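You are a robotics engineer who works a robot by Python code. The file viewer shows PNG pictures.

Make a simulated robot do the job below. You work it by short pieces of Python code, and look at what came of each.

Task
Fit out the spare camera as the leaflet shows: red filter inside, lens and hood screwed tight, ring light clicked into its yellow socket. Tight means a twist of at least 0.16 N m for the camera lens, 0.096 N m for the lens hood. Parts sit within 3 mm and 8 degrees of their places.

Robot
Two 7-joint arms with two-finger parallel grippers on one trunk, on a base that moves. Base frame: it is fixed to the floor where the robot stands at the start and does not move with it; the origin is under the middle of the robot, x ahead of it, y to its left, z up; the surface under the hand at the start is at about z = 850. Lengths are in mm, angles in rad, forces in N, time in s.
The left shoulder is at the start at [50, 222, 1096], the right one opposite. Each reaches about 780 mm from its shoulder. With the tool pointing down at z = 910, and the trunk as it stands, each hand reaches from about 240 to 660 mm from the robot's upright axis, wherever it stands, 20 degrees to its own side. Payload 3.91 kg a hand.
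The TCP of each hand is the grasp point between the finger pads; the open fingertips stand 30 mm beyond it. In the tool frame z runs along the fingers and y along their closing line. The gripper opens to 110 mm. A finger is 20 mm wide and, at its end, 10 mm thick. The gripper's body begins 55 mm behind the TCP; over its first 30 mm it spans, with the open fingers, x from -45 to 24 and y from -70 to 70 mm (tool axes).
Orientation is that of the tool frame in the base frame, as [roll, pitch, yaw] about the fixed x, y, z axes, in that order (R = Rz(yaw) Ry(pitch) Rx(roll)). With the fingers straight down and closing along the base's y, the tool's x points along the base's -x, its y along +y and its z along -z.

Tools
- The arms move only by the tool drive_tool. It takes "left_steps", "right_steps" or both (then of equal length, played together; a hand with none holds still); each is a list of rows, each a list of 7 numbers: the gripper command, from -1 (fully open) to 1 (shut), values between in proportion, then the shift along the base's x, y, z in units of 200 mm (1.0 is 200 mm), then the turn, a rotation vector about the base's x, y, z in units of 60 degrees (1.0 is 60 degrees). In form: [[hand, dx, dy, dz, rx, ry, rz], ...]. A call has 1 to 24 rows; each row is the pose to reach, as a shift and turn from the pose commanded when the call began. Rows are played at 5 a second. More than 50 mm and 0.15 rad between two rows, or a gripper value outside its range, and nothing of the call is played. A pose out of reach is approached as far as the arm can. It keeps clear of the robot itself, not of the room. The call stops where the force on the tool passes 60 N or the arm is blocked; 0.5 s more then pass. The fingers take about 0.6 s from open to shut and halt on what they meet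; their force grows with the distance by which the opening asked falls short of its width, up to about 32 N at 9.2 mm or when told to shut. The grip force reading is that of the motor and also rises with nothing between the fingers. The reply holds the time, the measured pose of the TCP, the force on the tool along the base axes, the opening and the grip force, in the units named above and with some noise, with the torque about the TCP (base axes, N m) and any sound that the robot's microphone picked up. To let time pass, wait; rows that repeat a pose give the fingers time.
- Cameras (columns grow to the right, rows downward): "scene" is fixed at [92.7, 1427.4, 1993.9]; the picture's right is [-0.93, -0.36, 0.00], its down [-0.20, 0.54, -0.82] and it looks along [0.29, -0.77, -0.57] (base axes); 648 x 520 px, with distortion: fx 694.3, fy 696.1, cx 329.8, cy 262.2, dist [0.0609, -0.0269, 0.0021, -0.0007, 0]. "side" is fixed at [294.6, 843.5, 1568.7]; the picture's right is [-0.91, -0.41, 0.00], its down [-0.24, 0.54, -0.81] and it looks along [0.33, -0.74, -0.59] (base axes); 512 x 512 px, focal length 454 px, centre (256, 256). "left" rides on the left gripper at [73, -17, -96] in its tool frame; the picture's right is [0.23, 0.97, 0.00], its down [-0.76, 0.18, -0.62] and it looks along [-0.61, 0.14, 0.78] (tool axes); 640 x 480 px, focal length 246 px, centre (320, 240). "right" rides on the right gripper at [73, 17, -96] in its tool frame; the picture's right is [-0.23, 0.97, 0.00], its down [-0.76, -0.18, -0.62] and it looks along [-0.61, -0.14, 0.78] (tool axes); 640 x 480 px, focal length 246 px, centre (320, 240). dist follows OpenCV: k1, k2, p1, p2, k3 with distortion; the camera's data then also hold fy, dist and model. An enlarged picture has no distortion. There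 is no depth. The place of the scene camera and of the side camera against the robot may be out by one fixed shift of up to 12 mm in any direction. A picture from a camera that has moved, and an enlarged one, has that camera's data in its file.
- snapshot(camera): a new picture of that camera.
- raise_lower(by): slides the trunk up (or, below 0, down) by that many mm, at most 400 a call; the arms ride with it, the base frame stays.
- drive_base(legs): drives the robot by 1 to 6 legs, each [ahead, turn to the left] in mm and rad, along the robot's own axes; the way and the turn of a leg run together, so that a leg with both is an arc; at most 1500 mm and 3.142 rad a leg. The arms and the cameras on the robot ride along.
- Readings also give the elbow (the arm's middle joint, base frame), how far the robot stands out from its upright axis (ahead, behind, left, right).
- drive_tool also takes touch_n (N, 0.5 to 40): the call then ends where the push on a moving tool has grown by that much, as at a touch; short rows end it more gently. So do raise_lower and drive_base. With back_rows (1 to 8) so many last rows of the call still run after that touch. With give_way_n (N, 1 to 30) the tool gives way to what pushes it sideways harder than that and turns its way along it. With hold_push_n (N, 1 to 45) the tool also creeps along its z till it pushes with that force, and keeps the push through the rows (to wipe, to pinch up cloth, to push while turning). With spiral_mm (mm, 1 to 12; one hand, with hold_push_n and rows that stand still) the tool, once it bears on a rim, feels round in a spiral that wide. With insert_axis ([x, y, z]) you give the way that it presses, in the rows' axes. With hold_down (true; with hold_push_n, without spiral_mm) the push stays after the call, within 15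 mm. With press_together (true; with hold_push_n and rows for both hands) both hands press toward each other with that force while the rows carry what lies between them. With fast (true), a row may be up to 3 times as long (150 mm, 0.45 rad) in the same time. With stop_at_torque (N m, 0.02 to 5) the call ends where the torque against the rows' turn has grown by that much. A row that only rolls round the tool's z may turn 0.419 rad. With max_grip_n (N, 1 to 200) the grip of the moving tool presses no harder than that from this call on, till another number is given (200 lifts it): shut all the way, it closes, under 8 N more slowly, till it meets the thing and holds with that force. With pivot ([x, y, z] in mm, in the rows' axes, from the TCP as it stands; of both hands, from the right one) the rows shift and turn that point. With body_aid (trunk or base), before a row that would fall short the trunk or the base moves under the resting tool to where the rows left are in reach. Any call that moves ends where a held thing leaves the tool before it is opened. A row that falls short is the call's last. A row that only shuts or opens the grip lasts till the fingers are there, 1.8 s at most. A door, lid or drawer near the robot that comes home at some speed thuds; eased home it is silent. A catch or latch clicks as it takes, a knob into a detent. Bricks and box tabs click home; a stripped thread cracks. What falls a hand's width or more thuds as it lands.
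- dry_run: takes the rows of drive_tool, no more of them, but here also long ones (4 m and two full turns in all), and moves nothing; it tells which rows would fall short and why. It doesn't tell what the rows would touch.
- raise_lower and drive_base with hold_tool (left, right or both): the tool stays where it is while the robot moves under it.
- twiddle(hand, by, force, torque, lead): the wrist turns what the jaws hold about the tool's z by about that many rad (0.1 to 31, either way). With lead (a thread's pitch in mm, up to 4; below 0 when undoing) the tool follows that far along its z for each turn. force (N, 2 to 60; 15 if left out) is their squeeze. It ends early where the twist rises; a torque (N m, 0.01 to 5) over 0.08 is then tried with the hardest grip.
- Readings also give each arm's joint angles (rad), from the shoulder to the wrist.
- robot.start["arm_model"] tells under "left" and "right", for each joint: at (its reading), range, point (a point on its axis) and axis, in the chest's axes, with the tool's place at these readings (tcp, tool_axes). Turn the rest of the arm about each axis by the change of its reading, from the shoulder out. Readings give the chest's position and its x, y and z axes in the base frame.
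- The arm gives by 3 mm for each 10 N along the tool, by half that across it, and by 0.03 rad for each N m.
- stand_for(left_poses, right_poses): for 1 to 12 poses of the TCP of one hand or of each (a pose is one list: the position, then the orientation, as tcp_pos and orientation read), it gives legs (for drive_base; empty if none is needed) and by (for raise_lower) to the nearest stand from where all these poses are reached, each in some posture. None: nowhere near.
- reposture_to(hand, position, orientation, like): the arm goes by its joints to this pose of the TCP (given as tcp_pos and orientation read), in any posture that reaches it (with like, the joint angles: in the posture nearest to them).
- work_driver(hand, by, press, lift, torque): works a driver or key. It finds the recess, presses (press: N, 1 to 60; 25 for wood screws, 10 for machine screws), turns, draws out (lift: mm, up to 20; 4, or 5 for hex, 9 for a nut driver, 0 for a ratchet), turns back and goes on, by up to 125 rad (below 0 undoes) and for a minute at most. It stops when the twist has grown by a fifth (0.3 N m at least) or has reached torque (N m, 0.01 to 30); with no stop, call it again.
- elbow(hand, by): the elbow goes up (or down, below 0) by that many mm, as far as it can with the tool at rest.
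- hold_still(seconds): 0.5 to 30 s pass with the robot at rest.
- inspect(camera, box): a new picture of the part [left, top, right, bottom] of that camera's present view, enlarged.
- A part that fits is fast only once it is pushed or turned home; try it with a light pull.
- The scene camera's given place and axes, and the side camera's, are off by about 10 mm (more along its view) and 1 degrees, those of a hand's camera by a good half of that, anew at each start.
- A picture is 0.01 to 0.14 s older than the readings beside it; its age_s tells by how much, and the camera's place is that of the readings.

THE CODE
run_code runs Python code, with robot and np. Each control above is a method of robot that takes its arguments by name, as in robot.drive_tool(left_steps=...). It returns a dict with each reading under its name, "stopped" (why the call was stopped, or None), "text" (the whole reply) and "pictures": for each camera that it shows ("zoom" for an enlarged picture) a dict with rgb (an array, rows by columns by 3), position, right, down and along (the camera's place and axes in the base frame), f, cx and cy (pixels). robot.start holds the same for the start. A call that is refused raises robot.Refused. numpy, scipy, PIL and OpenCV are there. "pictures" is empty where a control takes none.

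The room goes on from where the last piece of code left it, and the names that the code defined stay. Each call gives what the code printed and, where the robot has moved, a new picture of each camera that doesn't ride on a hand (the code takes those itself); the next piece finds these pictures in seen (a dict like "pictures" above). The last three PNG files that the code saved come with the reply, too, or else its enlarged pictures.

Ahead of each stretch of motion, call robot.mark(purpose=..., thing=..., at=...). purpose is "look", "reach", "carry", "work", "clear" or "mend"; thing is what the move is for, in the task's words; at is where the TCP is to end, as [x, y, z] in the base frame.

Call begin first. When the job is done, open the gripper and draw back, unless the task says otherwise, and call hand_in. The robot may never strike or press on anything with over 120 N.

Request:
begin()

```text
The code runs in /workdir/runs/start0.
t: 0.0
left_tcp_pos: [386.2, 118.0, 1170.5]
left_orientation: [-3.14, 0.0, -3.139]
left_wrist_force: [0.1, 0.7, -0.6]
left_wrist_torque: [-0.01, -0.01, 0.03]
left_finger_gap: 109.9
left_grasp_force: 0.1
left_joint angles: [2.066, 0.518, -1.339, 1.585, -1.087, 2.011, -1.911]
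left_elbow: [281.7, 353.9, 1229.5]
right_tcp_pos: [387.2, -245.6, 1165.6]
right_orientation: [-3.142, 0.0, 3.14]
right_wrist_force: [0.2, 0.1, 0.3]
right_wrist_torque: [0.02, 0.01, 0.03]
right_finger_gap: 110.1
right_grasp_force: 0.1
right_joint angles: [2.239, 0.866, -1.585, 1.656, -1.065, 2.011, -2.238]
right_elbow: [212.5, -439.1, 1224.4]
trunk travel left (down, up): [-338.0, 145.0]
robot x, y, heading: [0.9, -1.9, -0.003]
stands out: [434.0, 293.0, 420.0, 499.0]
chest position: [-0.3, 0.1, 1094.9]
chest axes: [[1.0, 0.0, 0.0], [0.0, 1.0, 0.0], [0.0, 0.0, 1.0]]
at 0 s; pictures: scene, side
```

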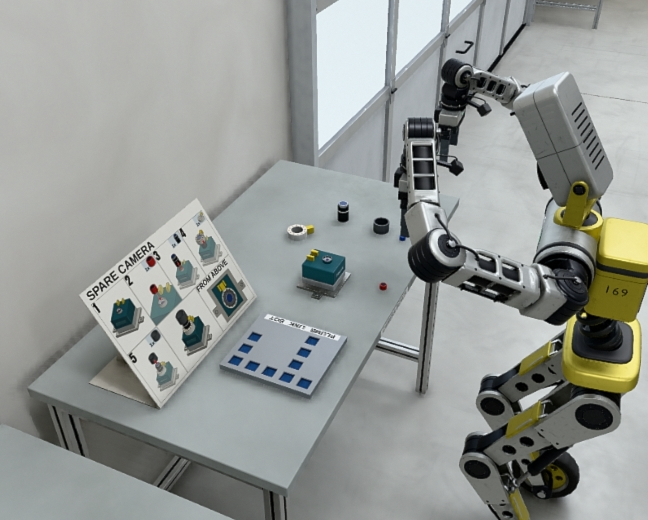

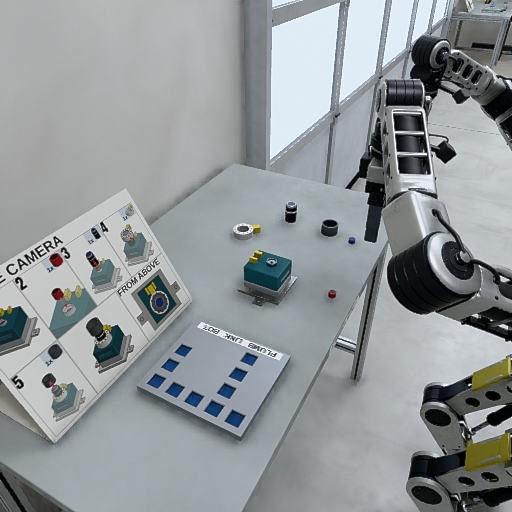

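```python
from PIL import Image
import json
def save(p,name,scale=1):
    im=Image.fromarray(p['rgb'])
    if scale!=1: im=im.resize((int(im.width*scale),int(im.height*scale)),Image.LANCZOS)
    im.save(name)
print(robot.start.keys())
print(robot.start['arm_model'])
r=robot.inspect(camera='scene',box=[70,190,270,410]); 
print({k:v for k,v in r['pictures']['zoom'].items() if k!='rgb'}, r['pictures']['zoom']['rgb'].shape)
save(r['pictures']['zoom'],'a.png')
r=robot.inspect(camera='side',box=[0,180,200,440]); save(r['pictures']['zoom'],'b.png')
r=robot.inspect(camera='side',box=[220,180,370,320]); save(r['pictures']['zoom'],'c.png')
```

```text
dict_keys(['stopped', 'text', 't', 'left_tcp_pos', 'left_orientation', 'left_wrist_force', 'left_wrist_torque', 'left_finger_gap', 'left_grasp_force', 'left_joint angles', 'left_elbow', 'right_tcp_pos', 'right_orientation', 'right_wrist_force', 'right_wrist_torque', 'right_finger_gap', 'right_grasp_force', 'right_joint angles', 'right_elbow', 'trunk travel left (down, up)', 'robot x, y, heading', 'stands out', 'chest position', 'chest axes', 'pictures', 'arm_model'])
{'left': {'at': [2.06734, 0.51924, -1.33884, 1.58511, -1.08804, 2.00992, -1.91183], 'range': [[-1.15192, 2.96706], [-0.40143, 2.56563], [-2.56563, 2.56563], [0.03491, 2.51327], [-2.86234, 2.86234], [-2.00713, 2.00713], [-3.00197, 3.00197]], 'point': [[50.0, 157.8, 0.0], [50.0, 222.2, 0.0], [118.2, 266.5, 36.9], [283.5, 353.0, 131.7], [326.9, 284.2, 179.4], [386.4, 117.3, 262.9], [386.4, 117.3, 207.9]], 'axis': [[0.0, -1.0, 0.0], [-0.4764, 0.0, 0.8792], [-0.7634, -0.4962, -0.4136], [0.5639, -0.1995, -0.8014], [-0.3041, 0.852, -0.4262], [0.9418, 0.3361, -0.0002], [-0.0002, 0.0011, 1.0]], 'slides': [False, False, False, False, False, False, False], 'tcp': [386.5, 117.1, 72.9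], 'tool_axes': [[-1.0, -0.0017, -0.0002], [-0.0017, 1.0, -0.0011], [0.0002, -0.0011, -1.0]]}, 'right': {'at': [2.23926, 0.86638, -1.58389, 1.65614, -1.06448, 2.00992, -2.23821], 'range': [[-1.15192, 2.96706], [-0.40143, 2.56563], [-2.56563, 2.56563], [0.03491, 2.51327], [-2.86234, 2.86234], [-2.00713, 2.00713], [-3.00197, 3.00197]], 'point': [[50.0, -157.8, 0.0], [50.0, -222.2, 0.0], [95.4, -290.3, 35.8], [213.4, -436.1, 128.7], [276.2, -384.7, 176.7], [386.0, -245.6, 260.2], [386.0, -245.6, 205.2]], 'axis': [[0.0, -1.0, 0.0], [0.6197, 0.0, -0.7848], [0.5083, -0.762, 0.4014], [-0.6119, 0.0085, 0.7909], [0.5605, 0.7102, 0.426], [-0.7848, 0.6197, -0.0005], [0.001, 0.0004, -1.0]], 'slides': [False, False, False, False, False, False, False], 'tcp': [386.2, -245.5, 70.2], 'tool_axes': [[-1.0, 0.001, -0.001], [0.001, 1.0, 0.0004], [0.001, 0.0004, -1.0]]}}
{'position': array([  92.7, 1427.4, 1993.9]), 'right': array([-0.9343, -0.3564,  0.    ]), 'down': array([-0.2043,  0.5357, -0.8193]), 'along': array([ 0.292 , -0.7655, -0.5733]), 'f': 1649.9, 'cx': 700.7, 'cy': 170.9, 'age_s': 0.034} (520, 648, 3)
at 0 s; pictures: a.png, b.png, c.png
```

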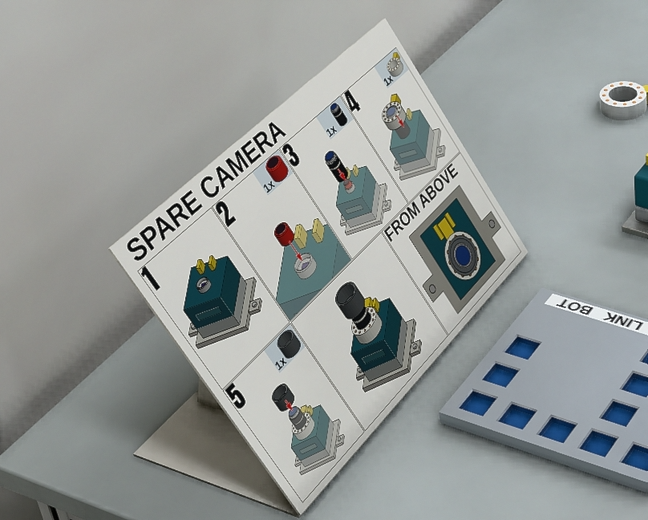

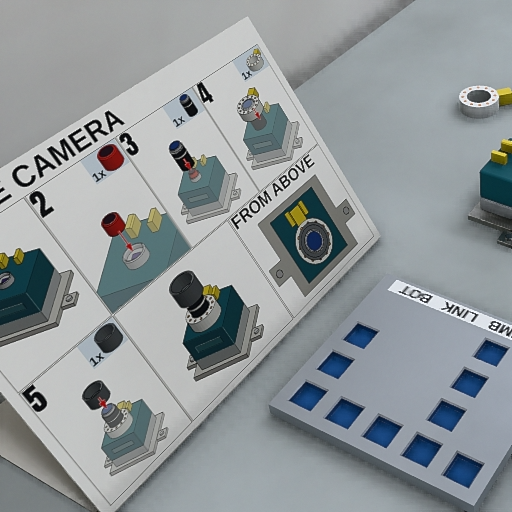

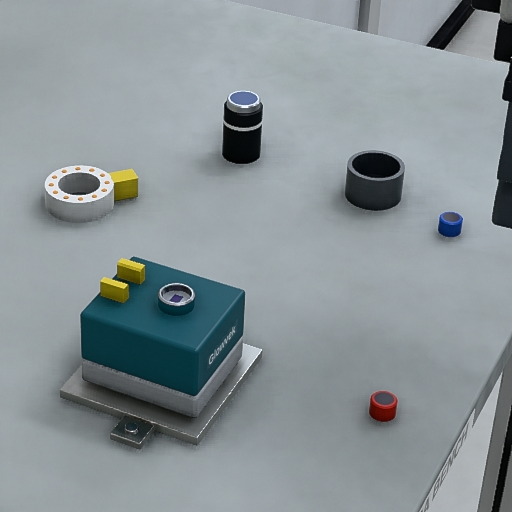

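```python
def zoom(cam,box,name=None,scale=1):
    r=robot.inspect(camera=cam,box=box); p=r['pictures']['zoom']
    if name: save(p,name,scale)
    return p
zoom('side',[20,235,105,330],'a.png',2)
zoom('side',[75,195,165,305],'b.png',2)
zoom('side',[75,265,185,385],'c.png',2)
```

```text
at 0 s; pictures: a.png, b.png, c.png
```

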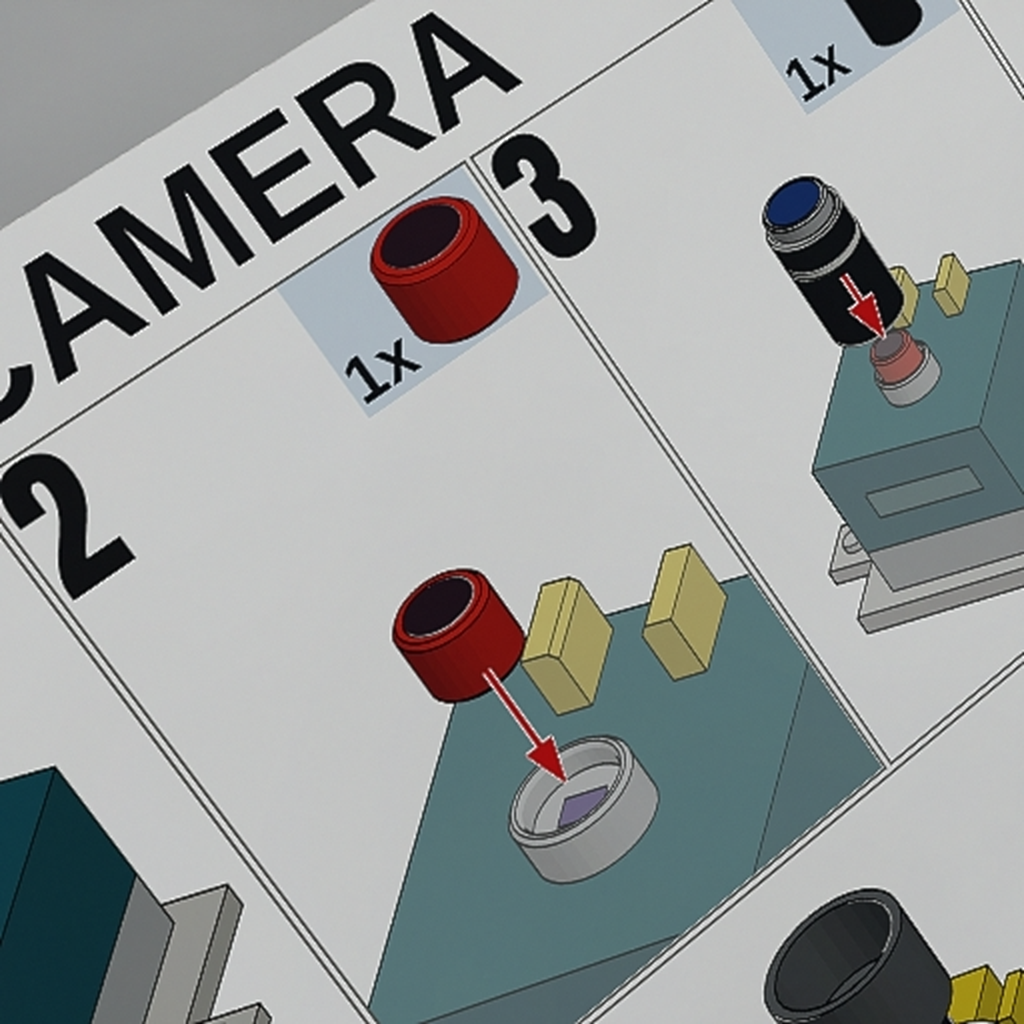

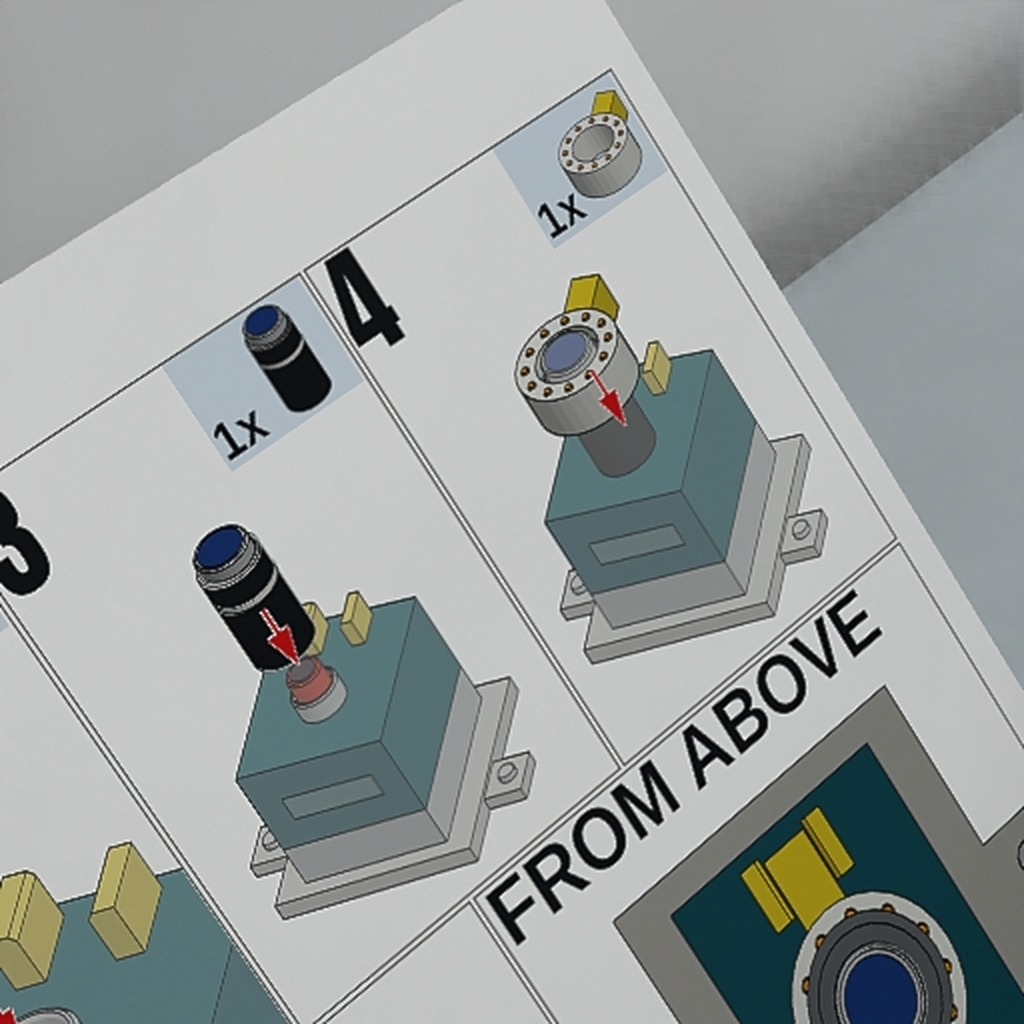

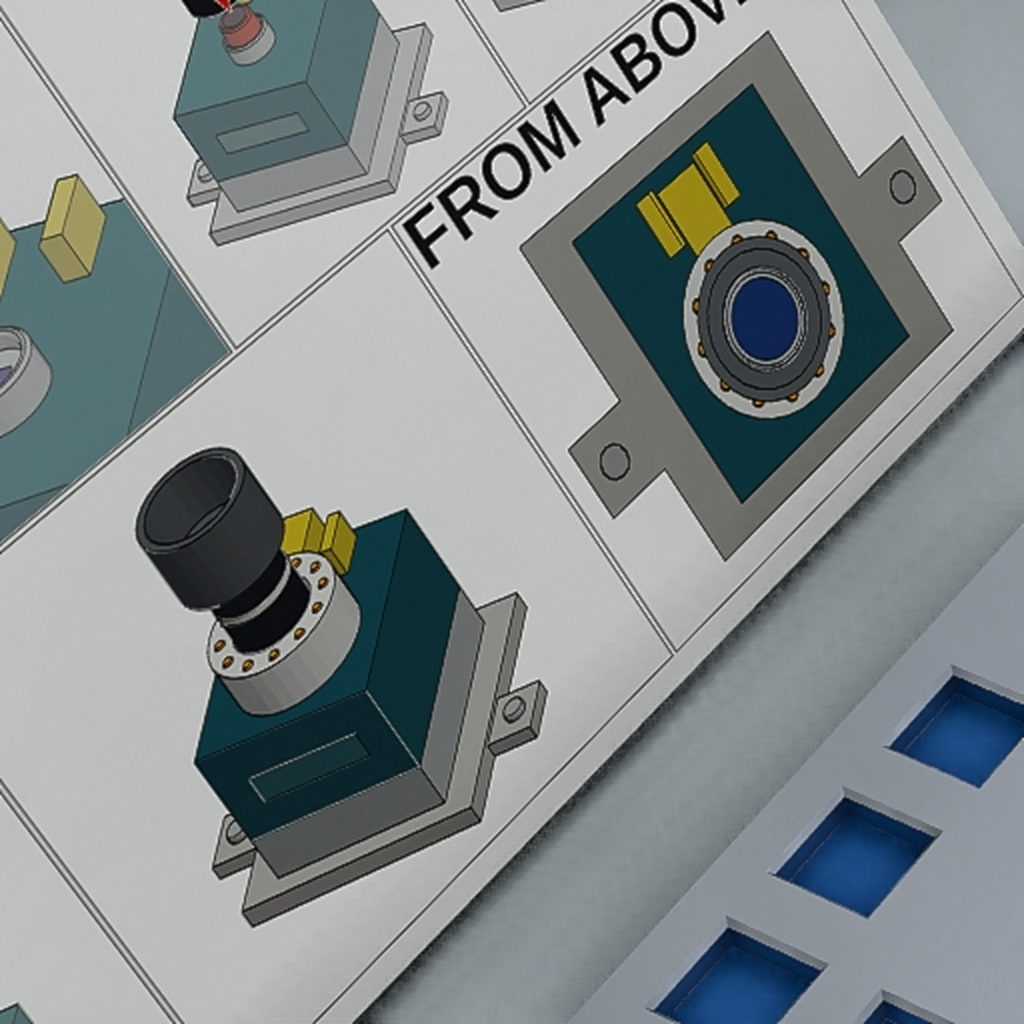

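```python
L0=robot.snapshot(camera='left')['pictures']['left']; save(L0,'a.png',1.6)
R0=robot.snapshot(camera='right')['pictures']['right']; save(R0,'b.png',1.6)
zoom('side',[15,335,105,430],'c.png',2)
for p in (L0,R0): print({k:v for k,v in p.items() if k!='rgb'})
```

```text
{'position': array([ 313.9,   99.1, 1263.9]), 'right': array([-2.294e-01,  9.733e-01, -9.000e-04]), 'down': array([0.7612, 0.18  , 0.623 ]), 'along': array([ 0.6066,  0.1422, -0.7822]), 'f': 246.2, 'cx': 320.0, 'cy': 240.0, 'age_s': 0.052}
{'position': array([ 313.2, -228.9, 1262.2]), 'right': array([2.284e-01, 9.735e-01, 8.000e-04]), 'down': array([ 0.7617, -0.1792,  0.6226]), 'along': array([ 0.6062, -0.1416, -0.7825]), 'f': 246.2, 'cx': 320.0, 'cy': 240.0, 'age_s': 0.027}
at 0 s; pictures: a.png, b.png, c.png
```

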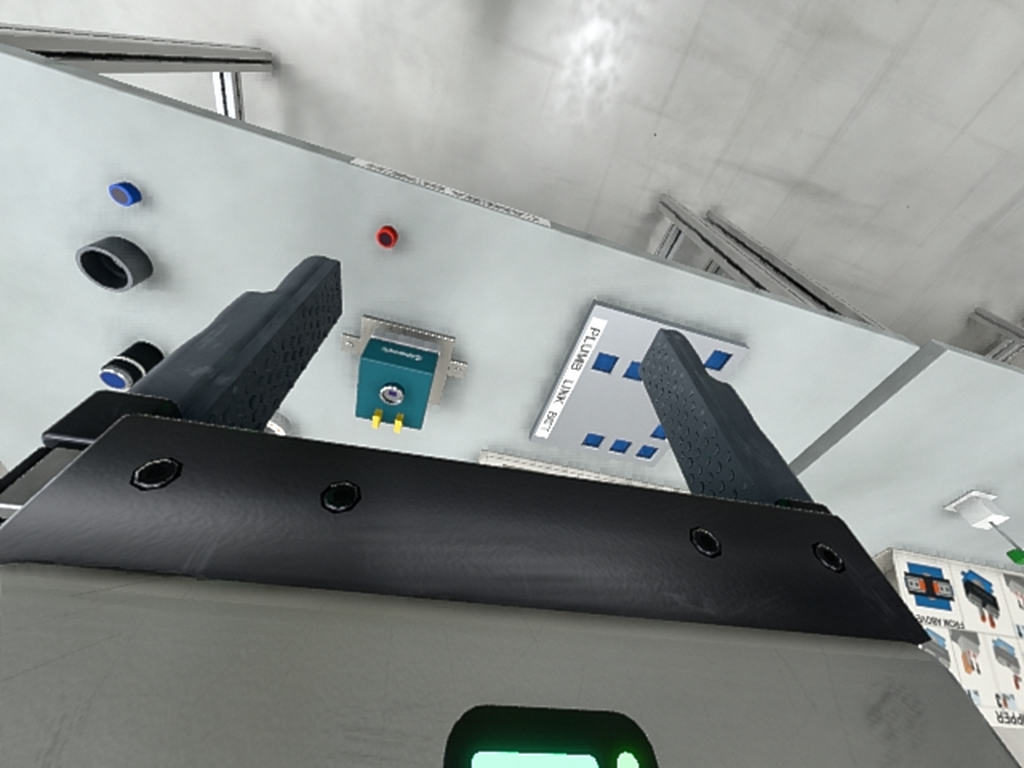

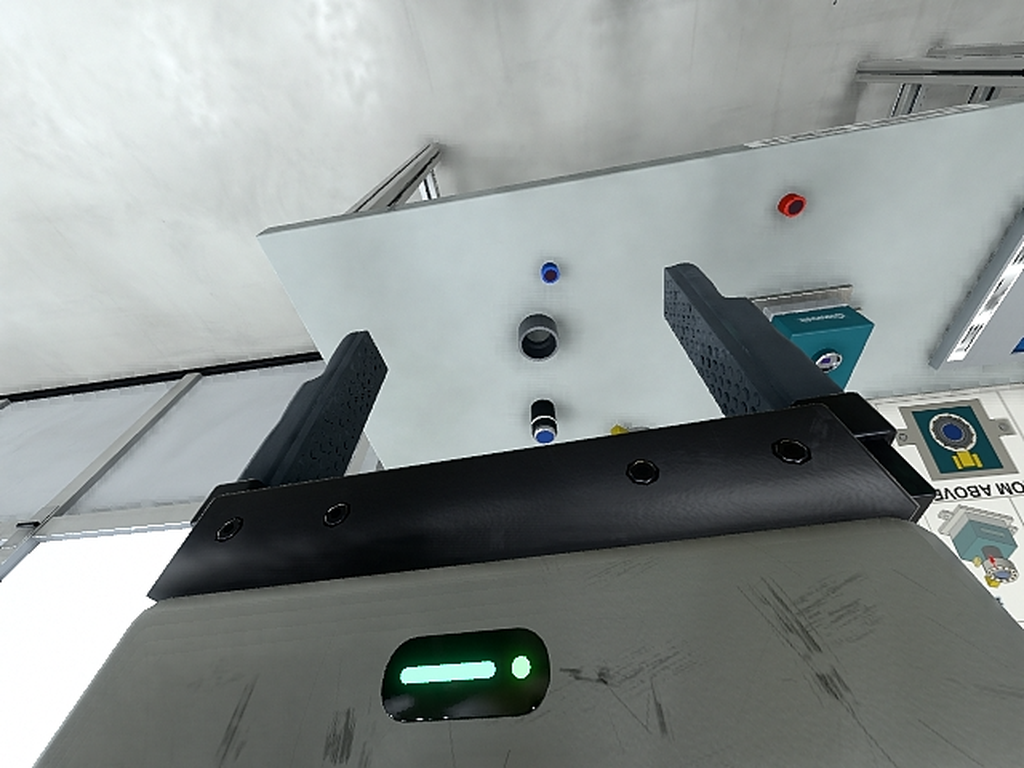

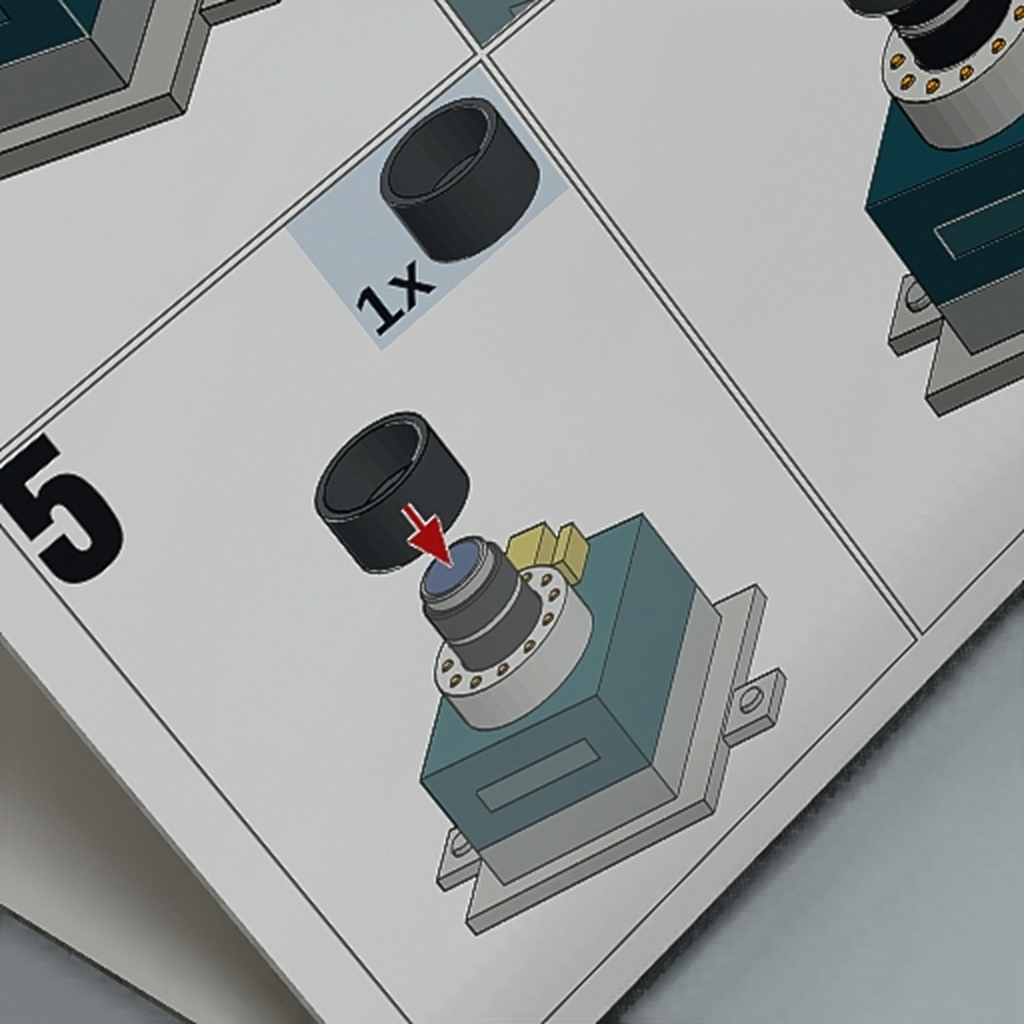

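```python
Z={}
Z['s_body']=zoom('side',[228,235,313,320],'a.png',2)
Z['s_parts']=zoom('side',[223,175,308,260],'b.png',2)
Z['s_parts2']=zoom('side',[282,214,367,304],'c.png',2)
for k,p in Z.items(): print(k,{k:v for k,v in p.items() if k!='rgb'})
```

```text
s_body {'position': array([ 294.6,  843.5, 1568.7]), 'right': array([-0.9132, -0.4074,  0.    ]), 'down': array([-0.2417,  0.5418, -0.805 ]), 'along': array([ 0.328 , -0.7352, -0.5932]), 'f': 2737.0, 'cx': 168.7, 'cy': 126.5, 'age_s': 0.044}
s_parts {'position': array([ 294.6,  843.5, 1568.7]), 'right': array([-0.9132, -0.4074,  0.    ]), 'down': array([-0.2417,  0.5418, -0.805 ]), 'along': array([ 0.328 , -0.7352, -0.5932]), 'f': 2737.0, 'cx': 198.8, 'cy': 487.9, 'age_s': 0.044}
s_parts2 {'position': array([ 294.6,  843.5, 1568.7]), 'right': array([-0.9132, -0.4074,  0.    ]), 'down': array([-0.2417,  0.5418, -0.805 ]), 'along': array([ 0.328 , -0.7352, -0.5932]), 'f': 2584.9, 'cx': -133.7, 'cy': 238.9, 'age_s': 0.044}
at 0 s; pictures: a.png, b.png, c.png
```

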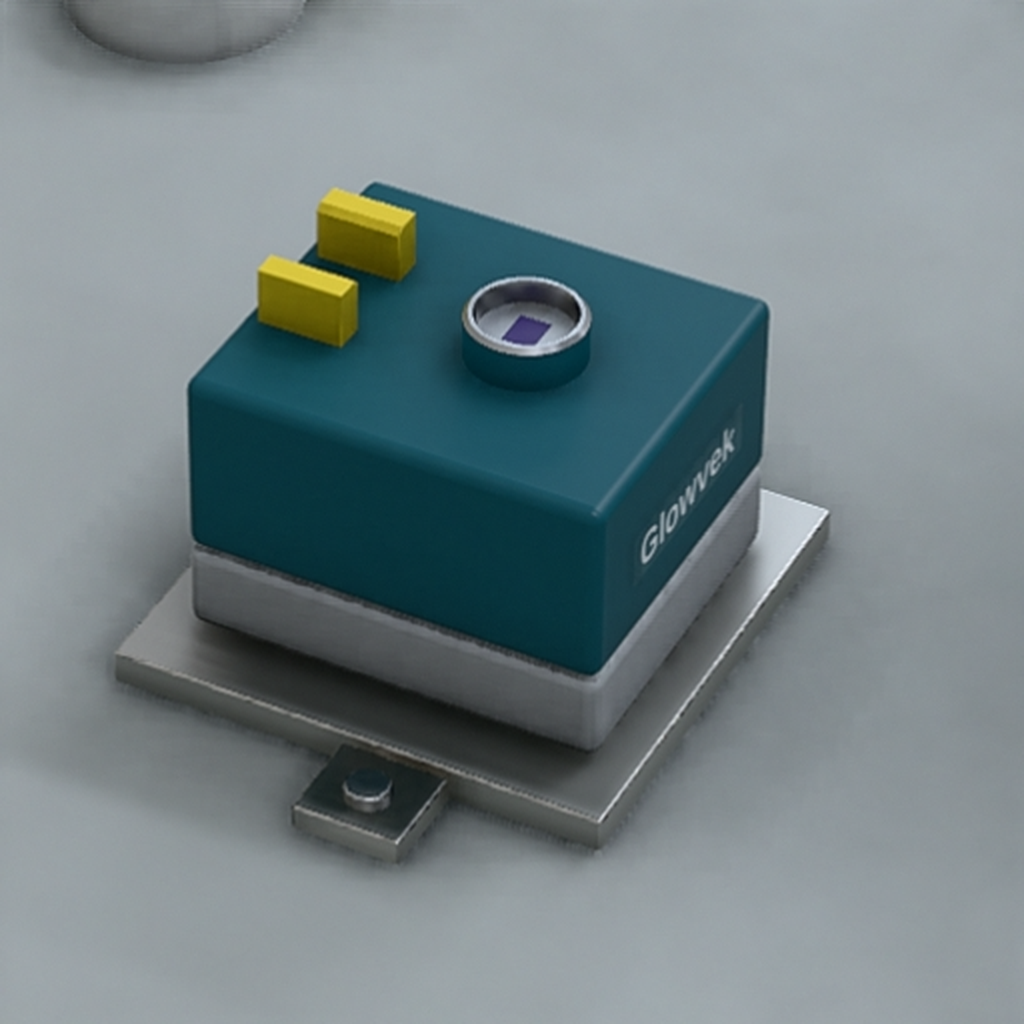

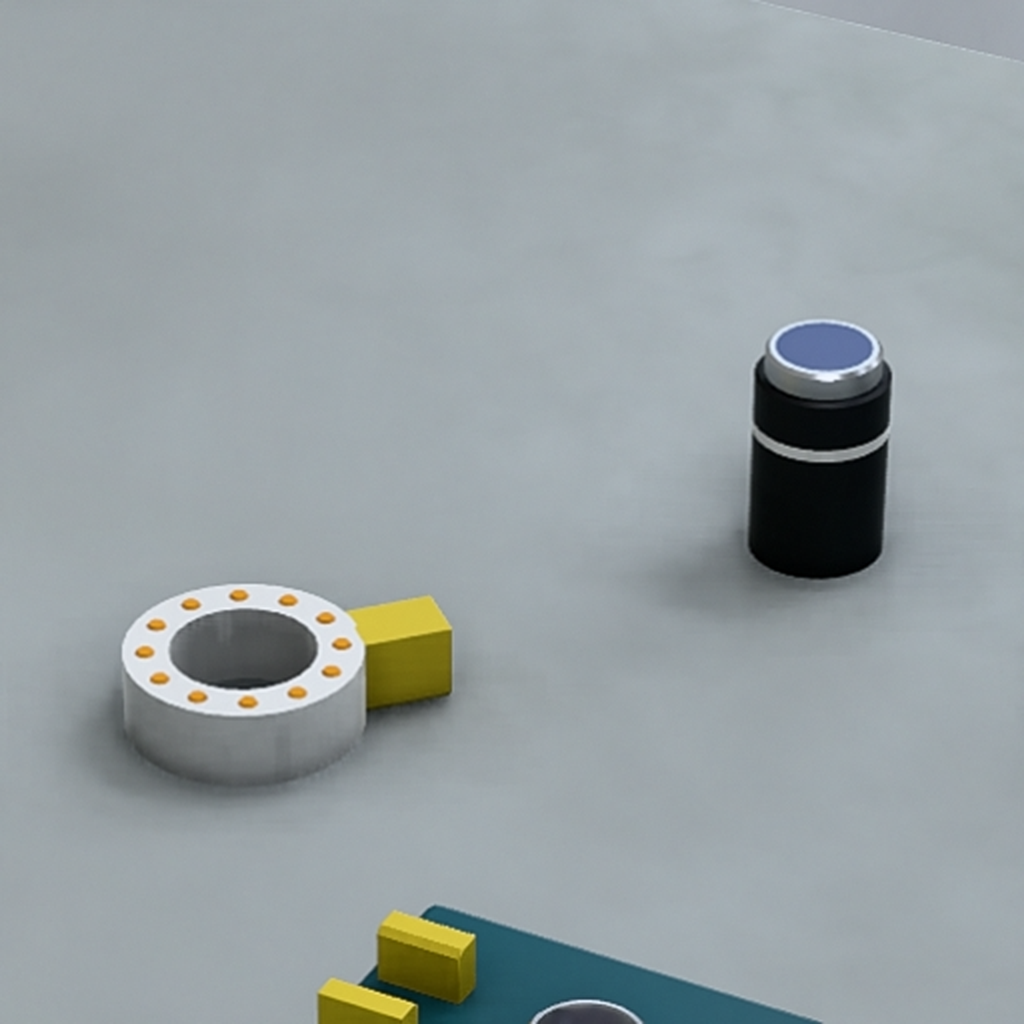

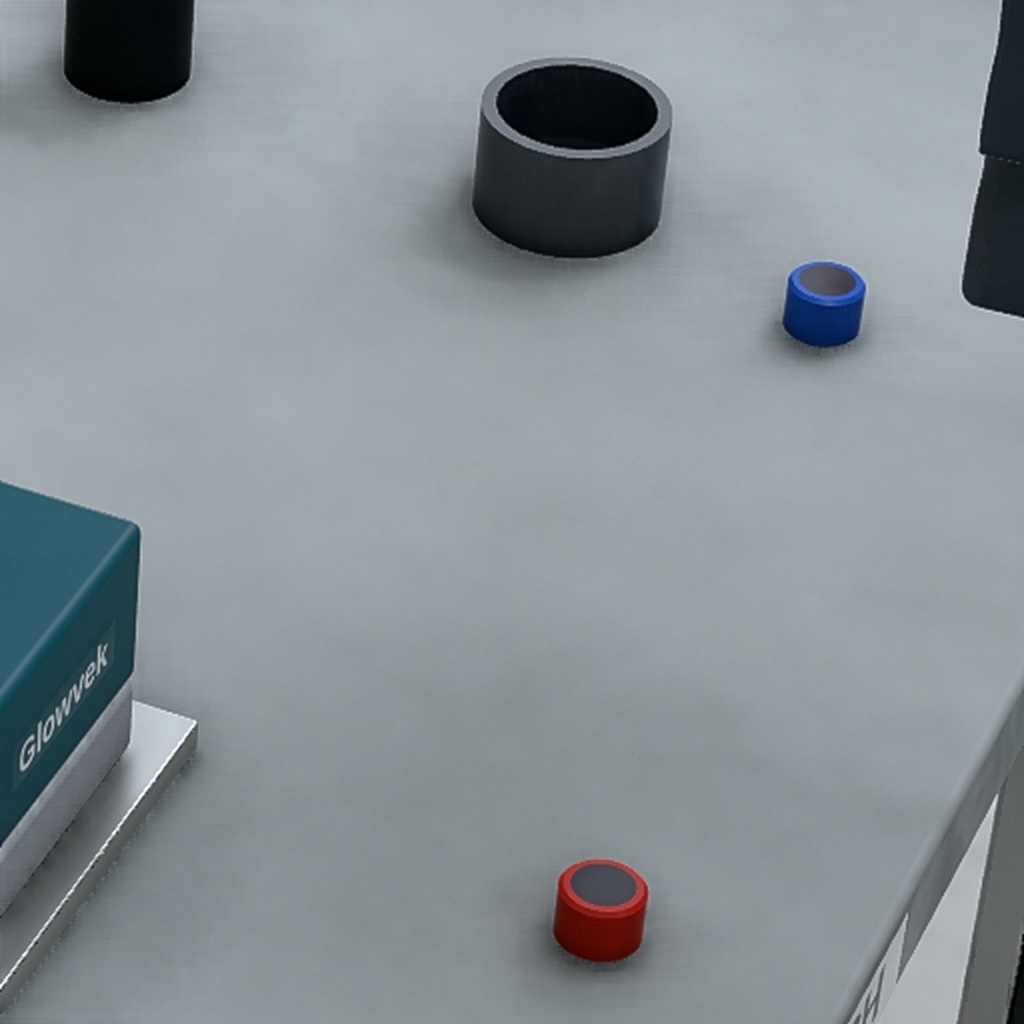

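```python
Z['l_body']=zoom('left',[180,135,340,280],'a.png',1.6)
Z['l_parts']=zoom('left',[10,105,170,250],'b.png',1.6)
Z['r_parts']=zoom('right',[270,155,430,285],'c.png',1.6)
for k,p in Z.items(): print(k,{k:v for k,v in p.items() if k!='rgb'})
```

```text
s_body {'position': array([ 294.6,  843.5, 1568.7]), 'right': array([-0.9132, -0.4074,  0.    ]), 'down': array([-0.2417,  0.5418, -0.805 ]), 'along': array([ 0.328 , -0.7352, -0.5932]), 'f': 2737.0, 'cx': 168.7, 'cy': 126.5, 'age_s': 0.044}
s_parts {'position': array([ 294.6,  843.5, 1568.7]), 'right': array([-0.9132, -0.4074,  0.    ]), 'down': array([-0.2417,  0.5418, -0.805 ]), 'along': array([ 0.328 , -0.7352, -0.5932]), 'f': 2737.0, 'cx': 198.8, 'cy': 487.9, 'age_s': 0.044}
s_parts2 {'position': array([ 294.6,  843.5, 1568.7]), 'right': array([-0.9132, -0.4074,  0.    ]), 'down': array([-0.2417,  0.5418, -0.805 ]), 'along': array([ 0.328 , -0.7352, -0.5932]), 'f': 2584.9, 'cx': -133.7, 'cy': 238.9, 'age_s': 0.044}
l_body {'position': array([ 313.9,   99.1, 1263.9]), 'right': array([-2.294e-01,  9.733e-01, -9.000e-04]), 'down': array([0.7612, 0.18  , 0.623 ]), 'along': array([ 0.6066,  0.1422, -0.7822]), 'f': 815.0, 'cx': 518.6, 'cy': 347.6, 'age_s': 0.052}
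l_parts {'position': array([ 313.9,   99.1, 1263.9]), 'right': array([-2.294e-01,  9.733e-01, -9.000e-04]), 'down': array([0.7612, 0.18  , 0.623 ]), 'along': array([ 0.6066,  0.1422, -0.7822]), 'f': 815.0, 'cx': 1059.3, 'cy': 446.9, 'age_s': 0.052}
r_parts {'position': array([ 313.2, -228.9, 1262.2]), 'right': array([2.284e-01, 9.735e-01, 8.000e-04]), 'down': array([ 0.7617, -0.1792,  0.6226]), 'along': array([ 0.6062, -0.1416, -0.7825]), 'f': 909.1, 'cx': 209.2, 'cy': 313.8, 'age_s': 0.027}
at 0 s; pictures: a.png, b.png, c.png
```

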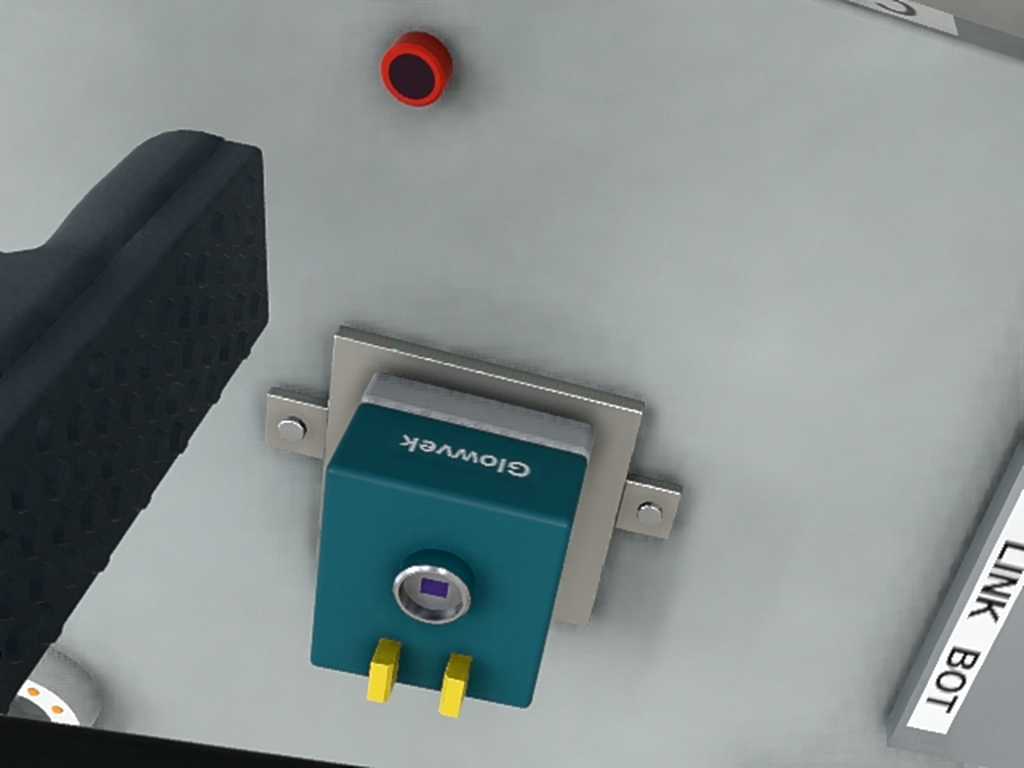

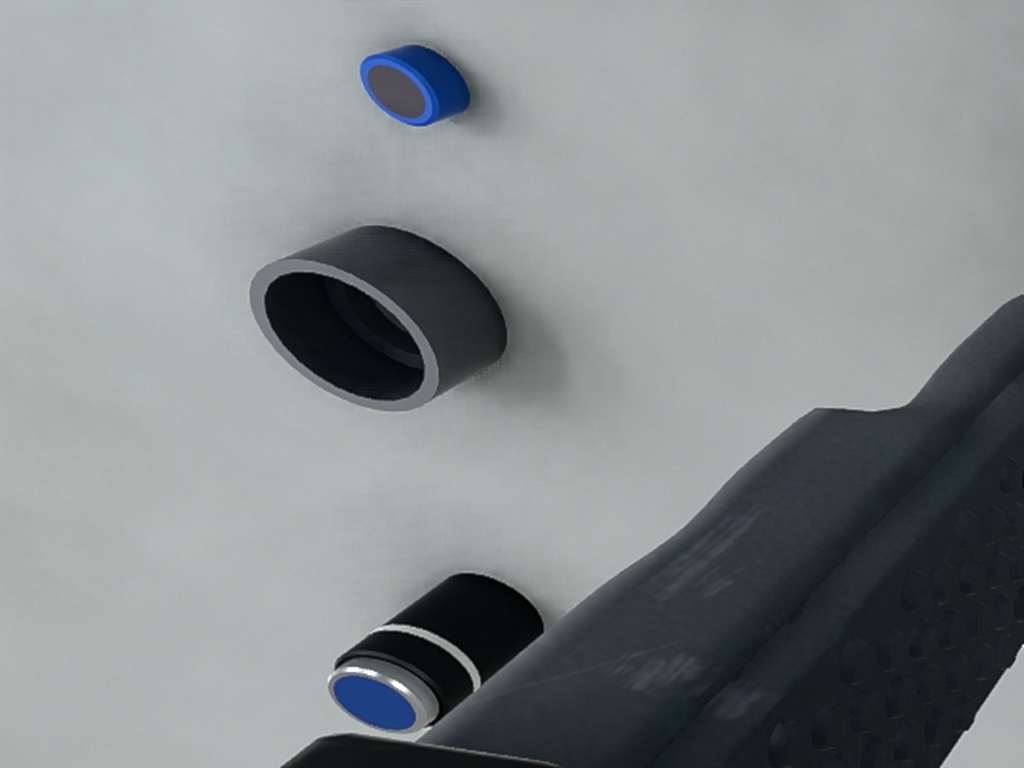

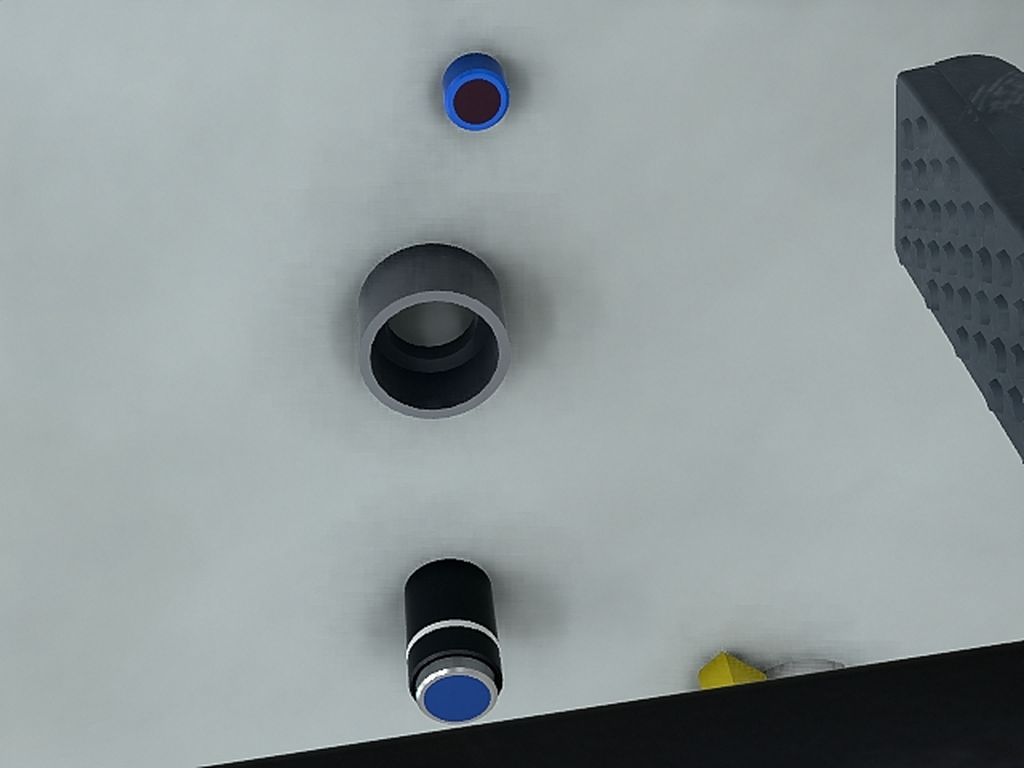

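```python
Z['r_body']=zoom('right',[440,115,600,245],'a.png',1.6)
Z['c_body']=zoom('scene',[288,222,396,308],'b.png',1.6)
Z['c_parts']=zoom('scene',[280,180,412,260],'c.png',1.6)
for k in ['r_body','c_body','c_parts']: print(k,{k:v for k,v in Z[k].items() if k!='rgb'})
```

```text
r_body {'position': array([ 313.2, -228.9, 1262.2]), 'right': array([2.284e-01, 9.735e-01, 8.000e-04]), 'down': array([ 0.7617, -0.1792,  0.6226]), 'along': array([ 0.6062, -0.1416, -0.7825]), 'f': 909.1, 'cx': -418.5, 'cy': 461.5, 'age_s': 0.027}
c_body {'position': array([  92.7, 1427.4, 1993.9]), 'right': array([-0.9343, -0.3564,  0.    ]), 'down': array([-0.2043,  0.5357, -0.8193]), 'along': array([ 0.292 , -0.7655, -0.5733]), 'f': 4167.2, 'cx': 250.6, 'cy': 243.0, 'age_s': 0.034}
c_parts {'position': array([  92.7, 1427.4, 1993.9]), 'right': array([-0.9343, -0.3564,  0.    ]), 'down': array([-0.2043,  0.5357, -0.8193]), 'along': array([ 0.292 , -0.7655, -0.5733]), 'f': 3409.1, 'cx': 244.4, 'cy': 466.4, 'age_s': 0.034}
at 0 s; pictures: a.png, b.png, c.png
```

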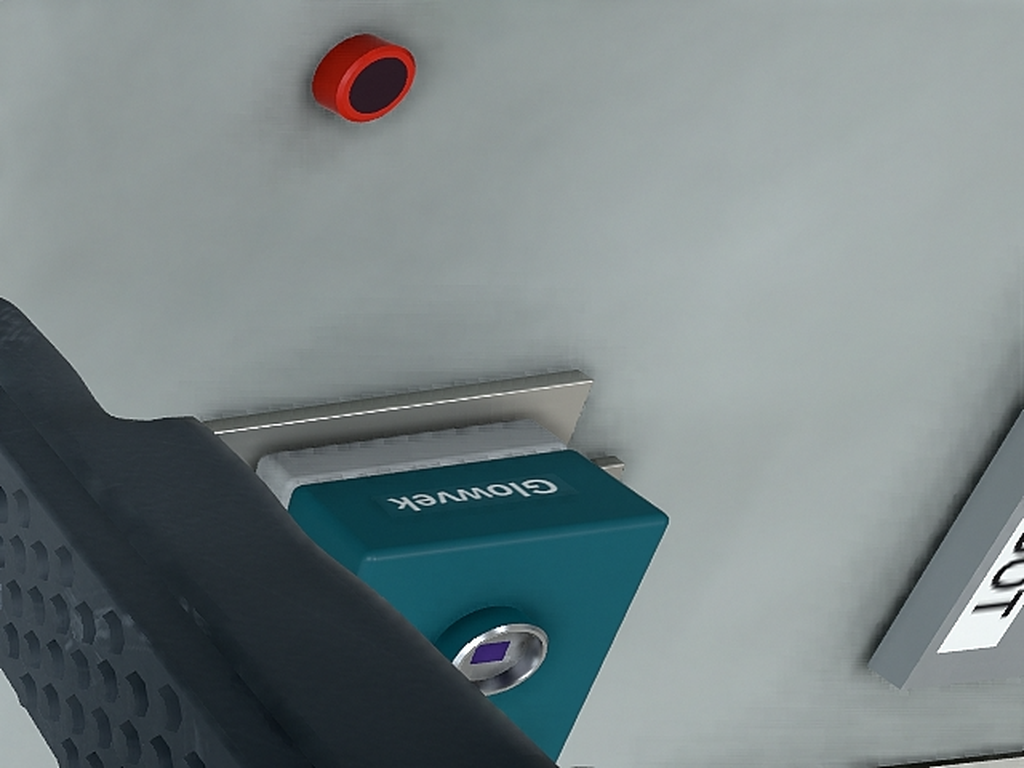

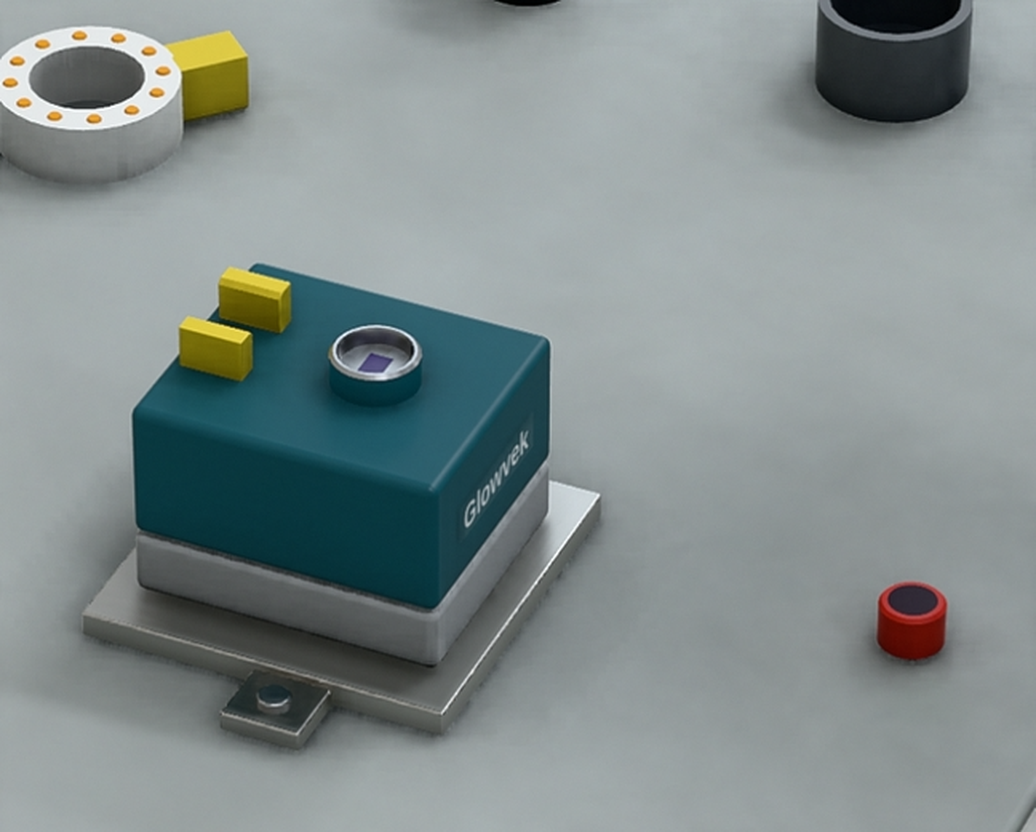

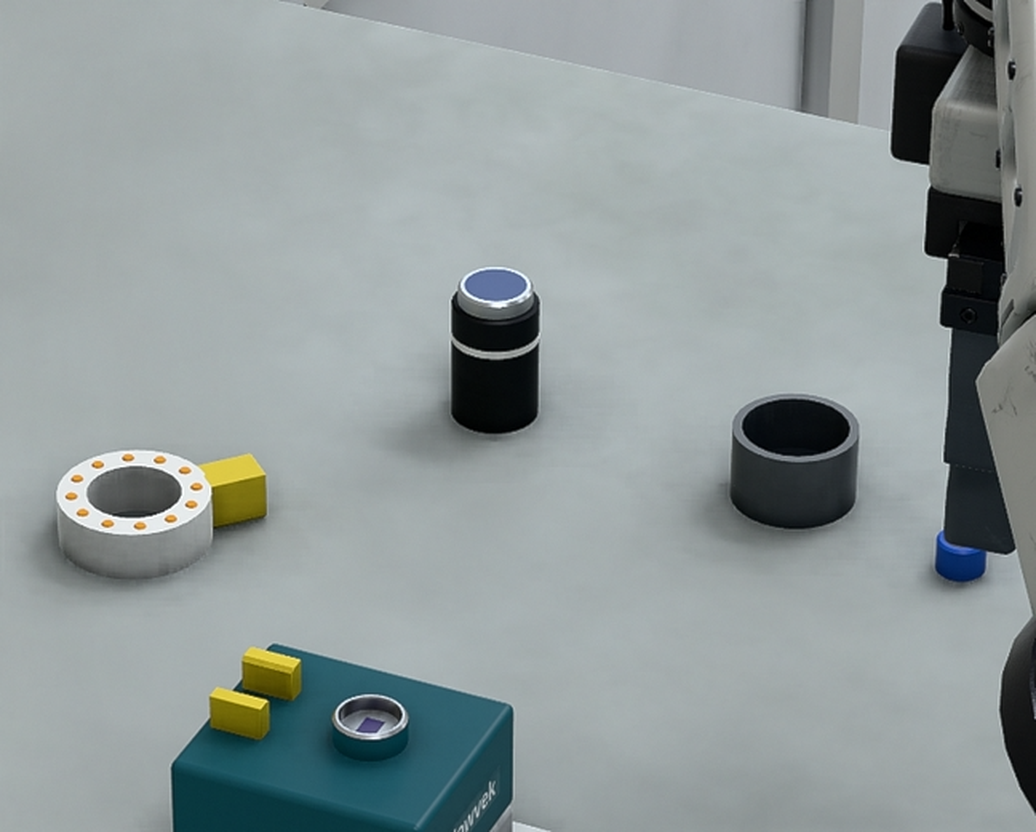

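```python
from scipy.spatial.transform import Rotation as Rot
from scipy.optimize import least_squares
np.set_printoptions(precision=2,suppress=True,linewidth=160)
def ray(p,uv,s=1):
    u,v=uv[0]/s,uv[1]/s
    d=p['along']+p['right']*(u-p['cx'])/p['f']+p['down']*(v-p['cy'])/p['f']
    return np.array(p['position'],float),d/np.linalg.norm(d)
def onz(p,uv,z,s=1):
    o,d=ray(p,uv,s); return o+d*(z-o[2])/d[2]
def proj(p,X,s=1):
    d=np.array(X,float)-p['position']; w=d@p['along']
    return s*np.stack([p['cx']+p['f']*(d@p['right'])/w,p['cy']+p['f']*(d@p['down'])/w],-1)
def tri(rays):
    A=np.zeros((3,3));b=np.zeros(3)
    for o,d in rays:
        M=np.eye(3)-np.outer(d,d);A+=M;b+=M@o
    X=np.linalg.solve(A,b)
    return X,[np.linalg.norm(np.cross(X-o,d)) for o,d in rays]
SC={'s':2,'l':1.6,'r':1.6,'c':1.6}
obs={
'red':[('s_parts2',(603,884)),('l_body',(412.5,76.5)),('r_body',(379,85)),('c_body',(912,600))],
'blue':[('s_parts2',(827.5,280)),('l_parts',(396.5,92)),('r_parts',(477,101.5))],
'hood':[('s_parts2',(576.5,107.5)),('l_parts',(345,335)),('r_parts',(434.5,354.5)),('c_parts',(795,427.5))],
'lens':[('s_parts',(824.5,347)),('l_parts',(375,703)),('r_parts',(456.5,698)),('c_parts',(496,285))],
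'mount':[('s_body',(527.5,316)),('l_body',(432,594)),('r_body',(499.5,660)),('c_body',(376,352))],
'plateA':[('s_body',(599,823)),('l_body',(643,411)),('r_body',(593,380)),('c_body',(442,714))],
'plateB':[('s_body',(828,512)),('l_body',(336,335)),('c_body',(600,494))],
'boltL':[('s_body',(368,783)),('l_body',(649,514)),('c_body',(273,694))],
'ring':[('s_parts',(243.5,649)),('c_parts',(134,490.5))],
}
for k,v in obs.items():
    rs=[ray(Z[n],uv,SC[n[0]]) for n,uv in v]
    X,e=tri(rs); print(k,X,np.array(e))
    h=[ray(Z[n],uv,SC[n[0]]) for n,uv in v if n[0] in 'lr']
    if len(h)==2: print('   hands',*tri(h))
```

```text
red [472.39   8.03 872.73] [20.96  3.49  2.19 24.53]
   hands [470.5    7.38 870.39] [np.float64(0.853086776451775), np.float64(0.8530867764516743)]
blue [ 483.79 -229.36  862.81] [11.04  8.78  4.67]
   hands [ 482.37 -227.7   877.54] [np.float64(0.2737282282610721), np.float64(0.2737282282610582)]
hood [ 557.98 -254.92  892.42] [21.94  3.67  5.68 29.2 ]
   hands [ 552.12 -253.65  893.25] [np.float64(1.1014834588079294), np.float64(1.101483458807944)]
lens [ 685.21 -274.25  915.6 ] [21.2   2.81  8.05 30.57]
   hands [ 676.2  -270.67  917.47] [np.float64(2.623206214001144), np.float64(2.62320621400119)]
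mount [619.94  34.22 934.4 ] [19.42  3.44  4.28 26.43]
   hands [616.45  34.31 932.53] [np.float64(0.4003812945711107), np.float64(0.400381294571329)]
plateA [579.29  91.47 863.55] [19.76  3.85  2.69 24.88]
   hands [576.59  90.95 861.76] [np.float64(0.5811530087786357), np.float64(0.5811530087787474)]
plateB [571.7  -15.11 867.08] [21.73  4.8  24.97]
boltL [625.26 100.79 865.2 ] [20.32  5.1  24.29]
ring [749.27 -67.82 936.1 ] [25.15 25.15]
at 0 s; pictures: none, as the robot has not moved
```

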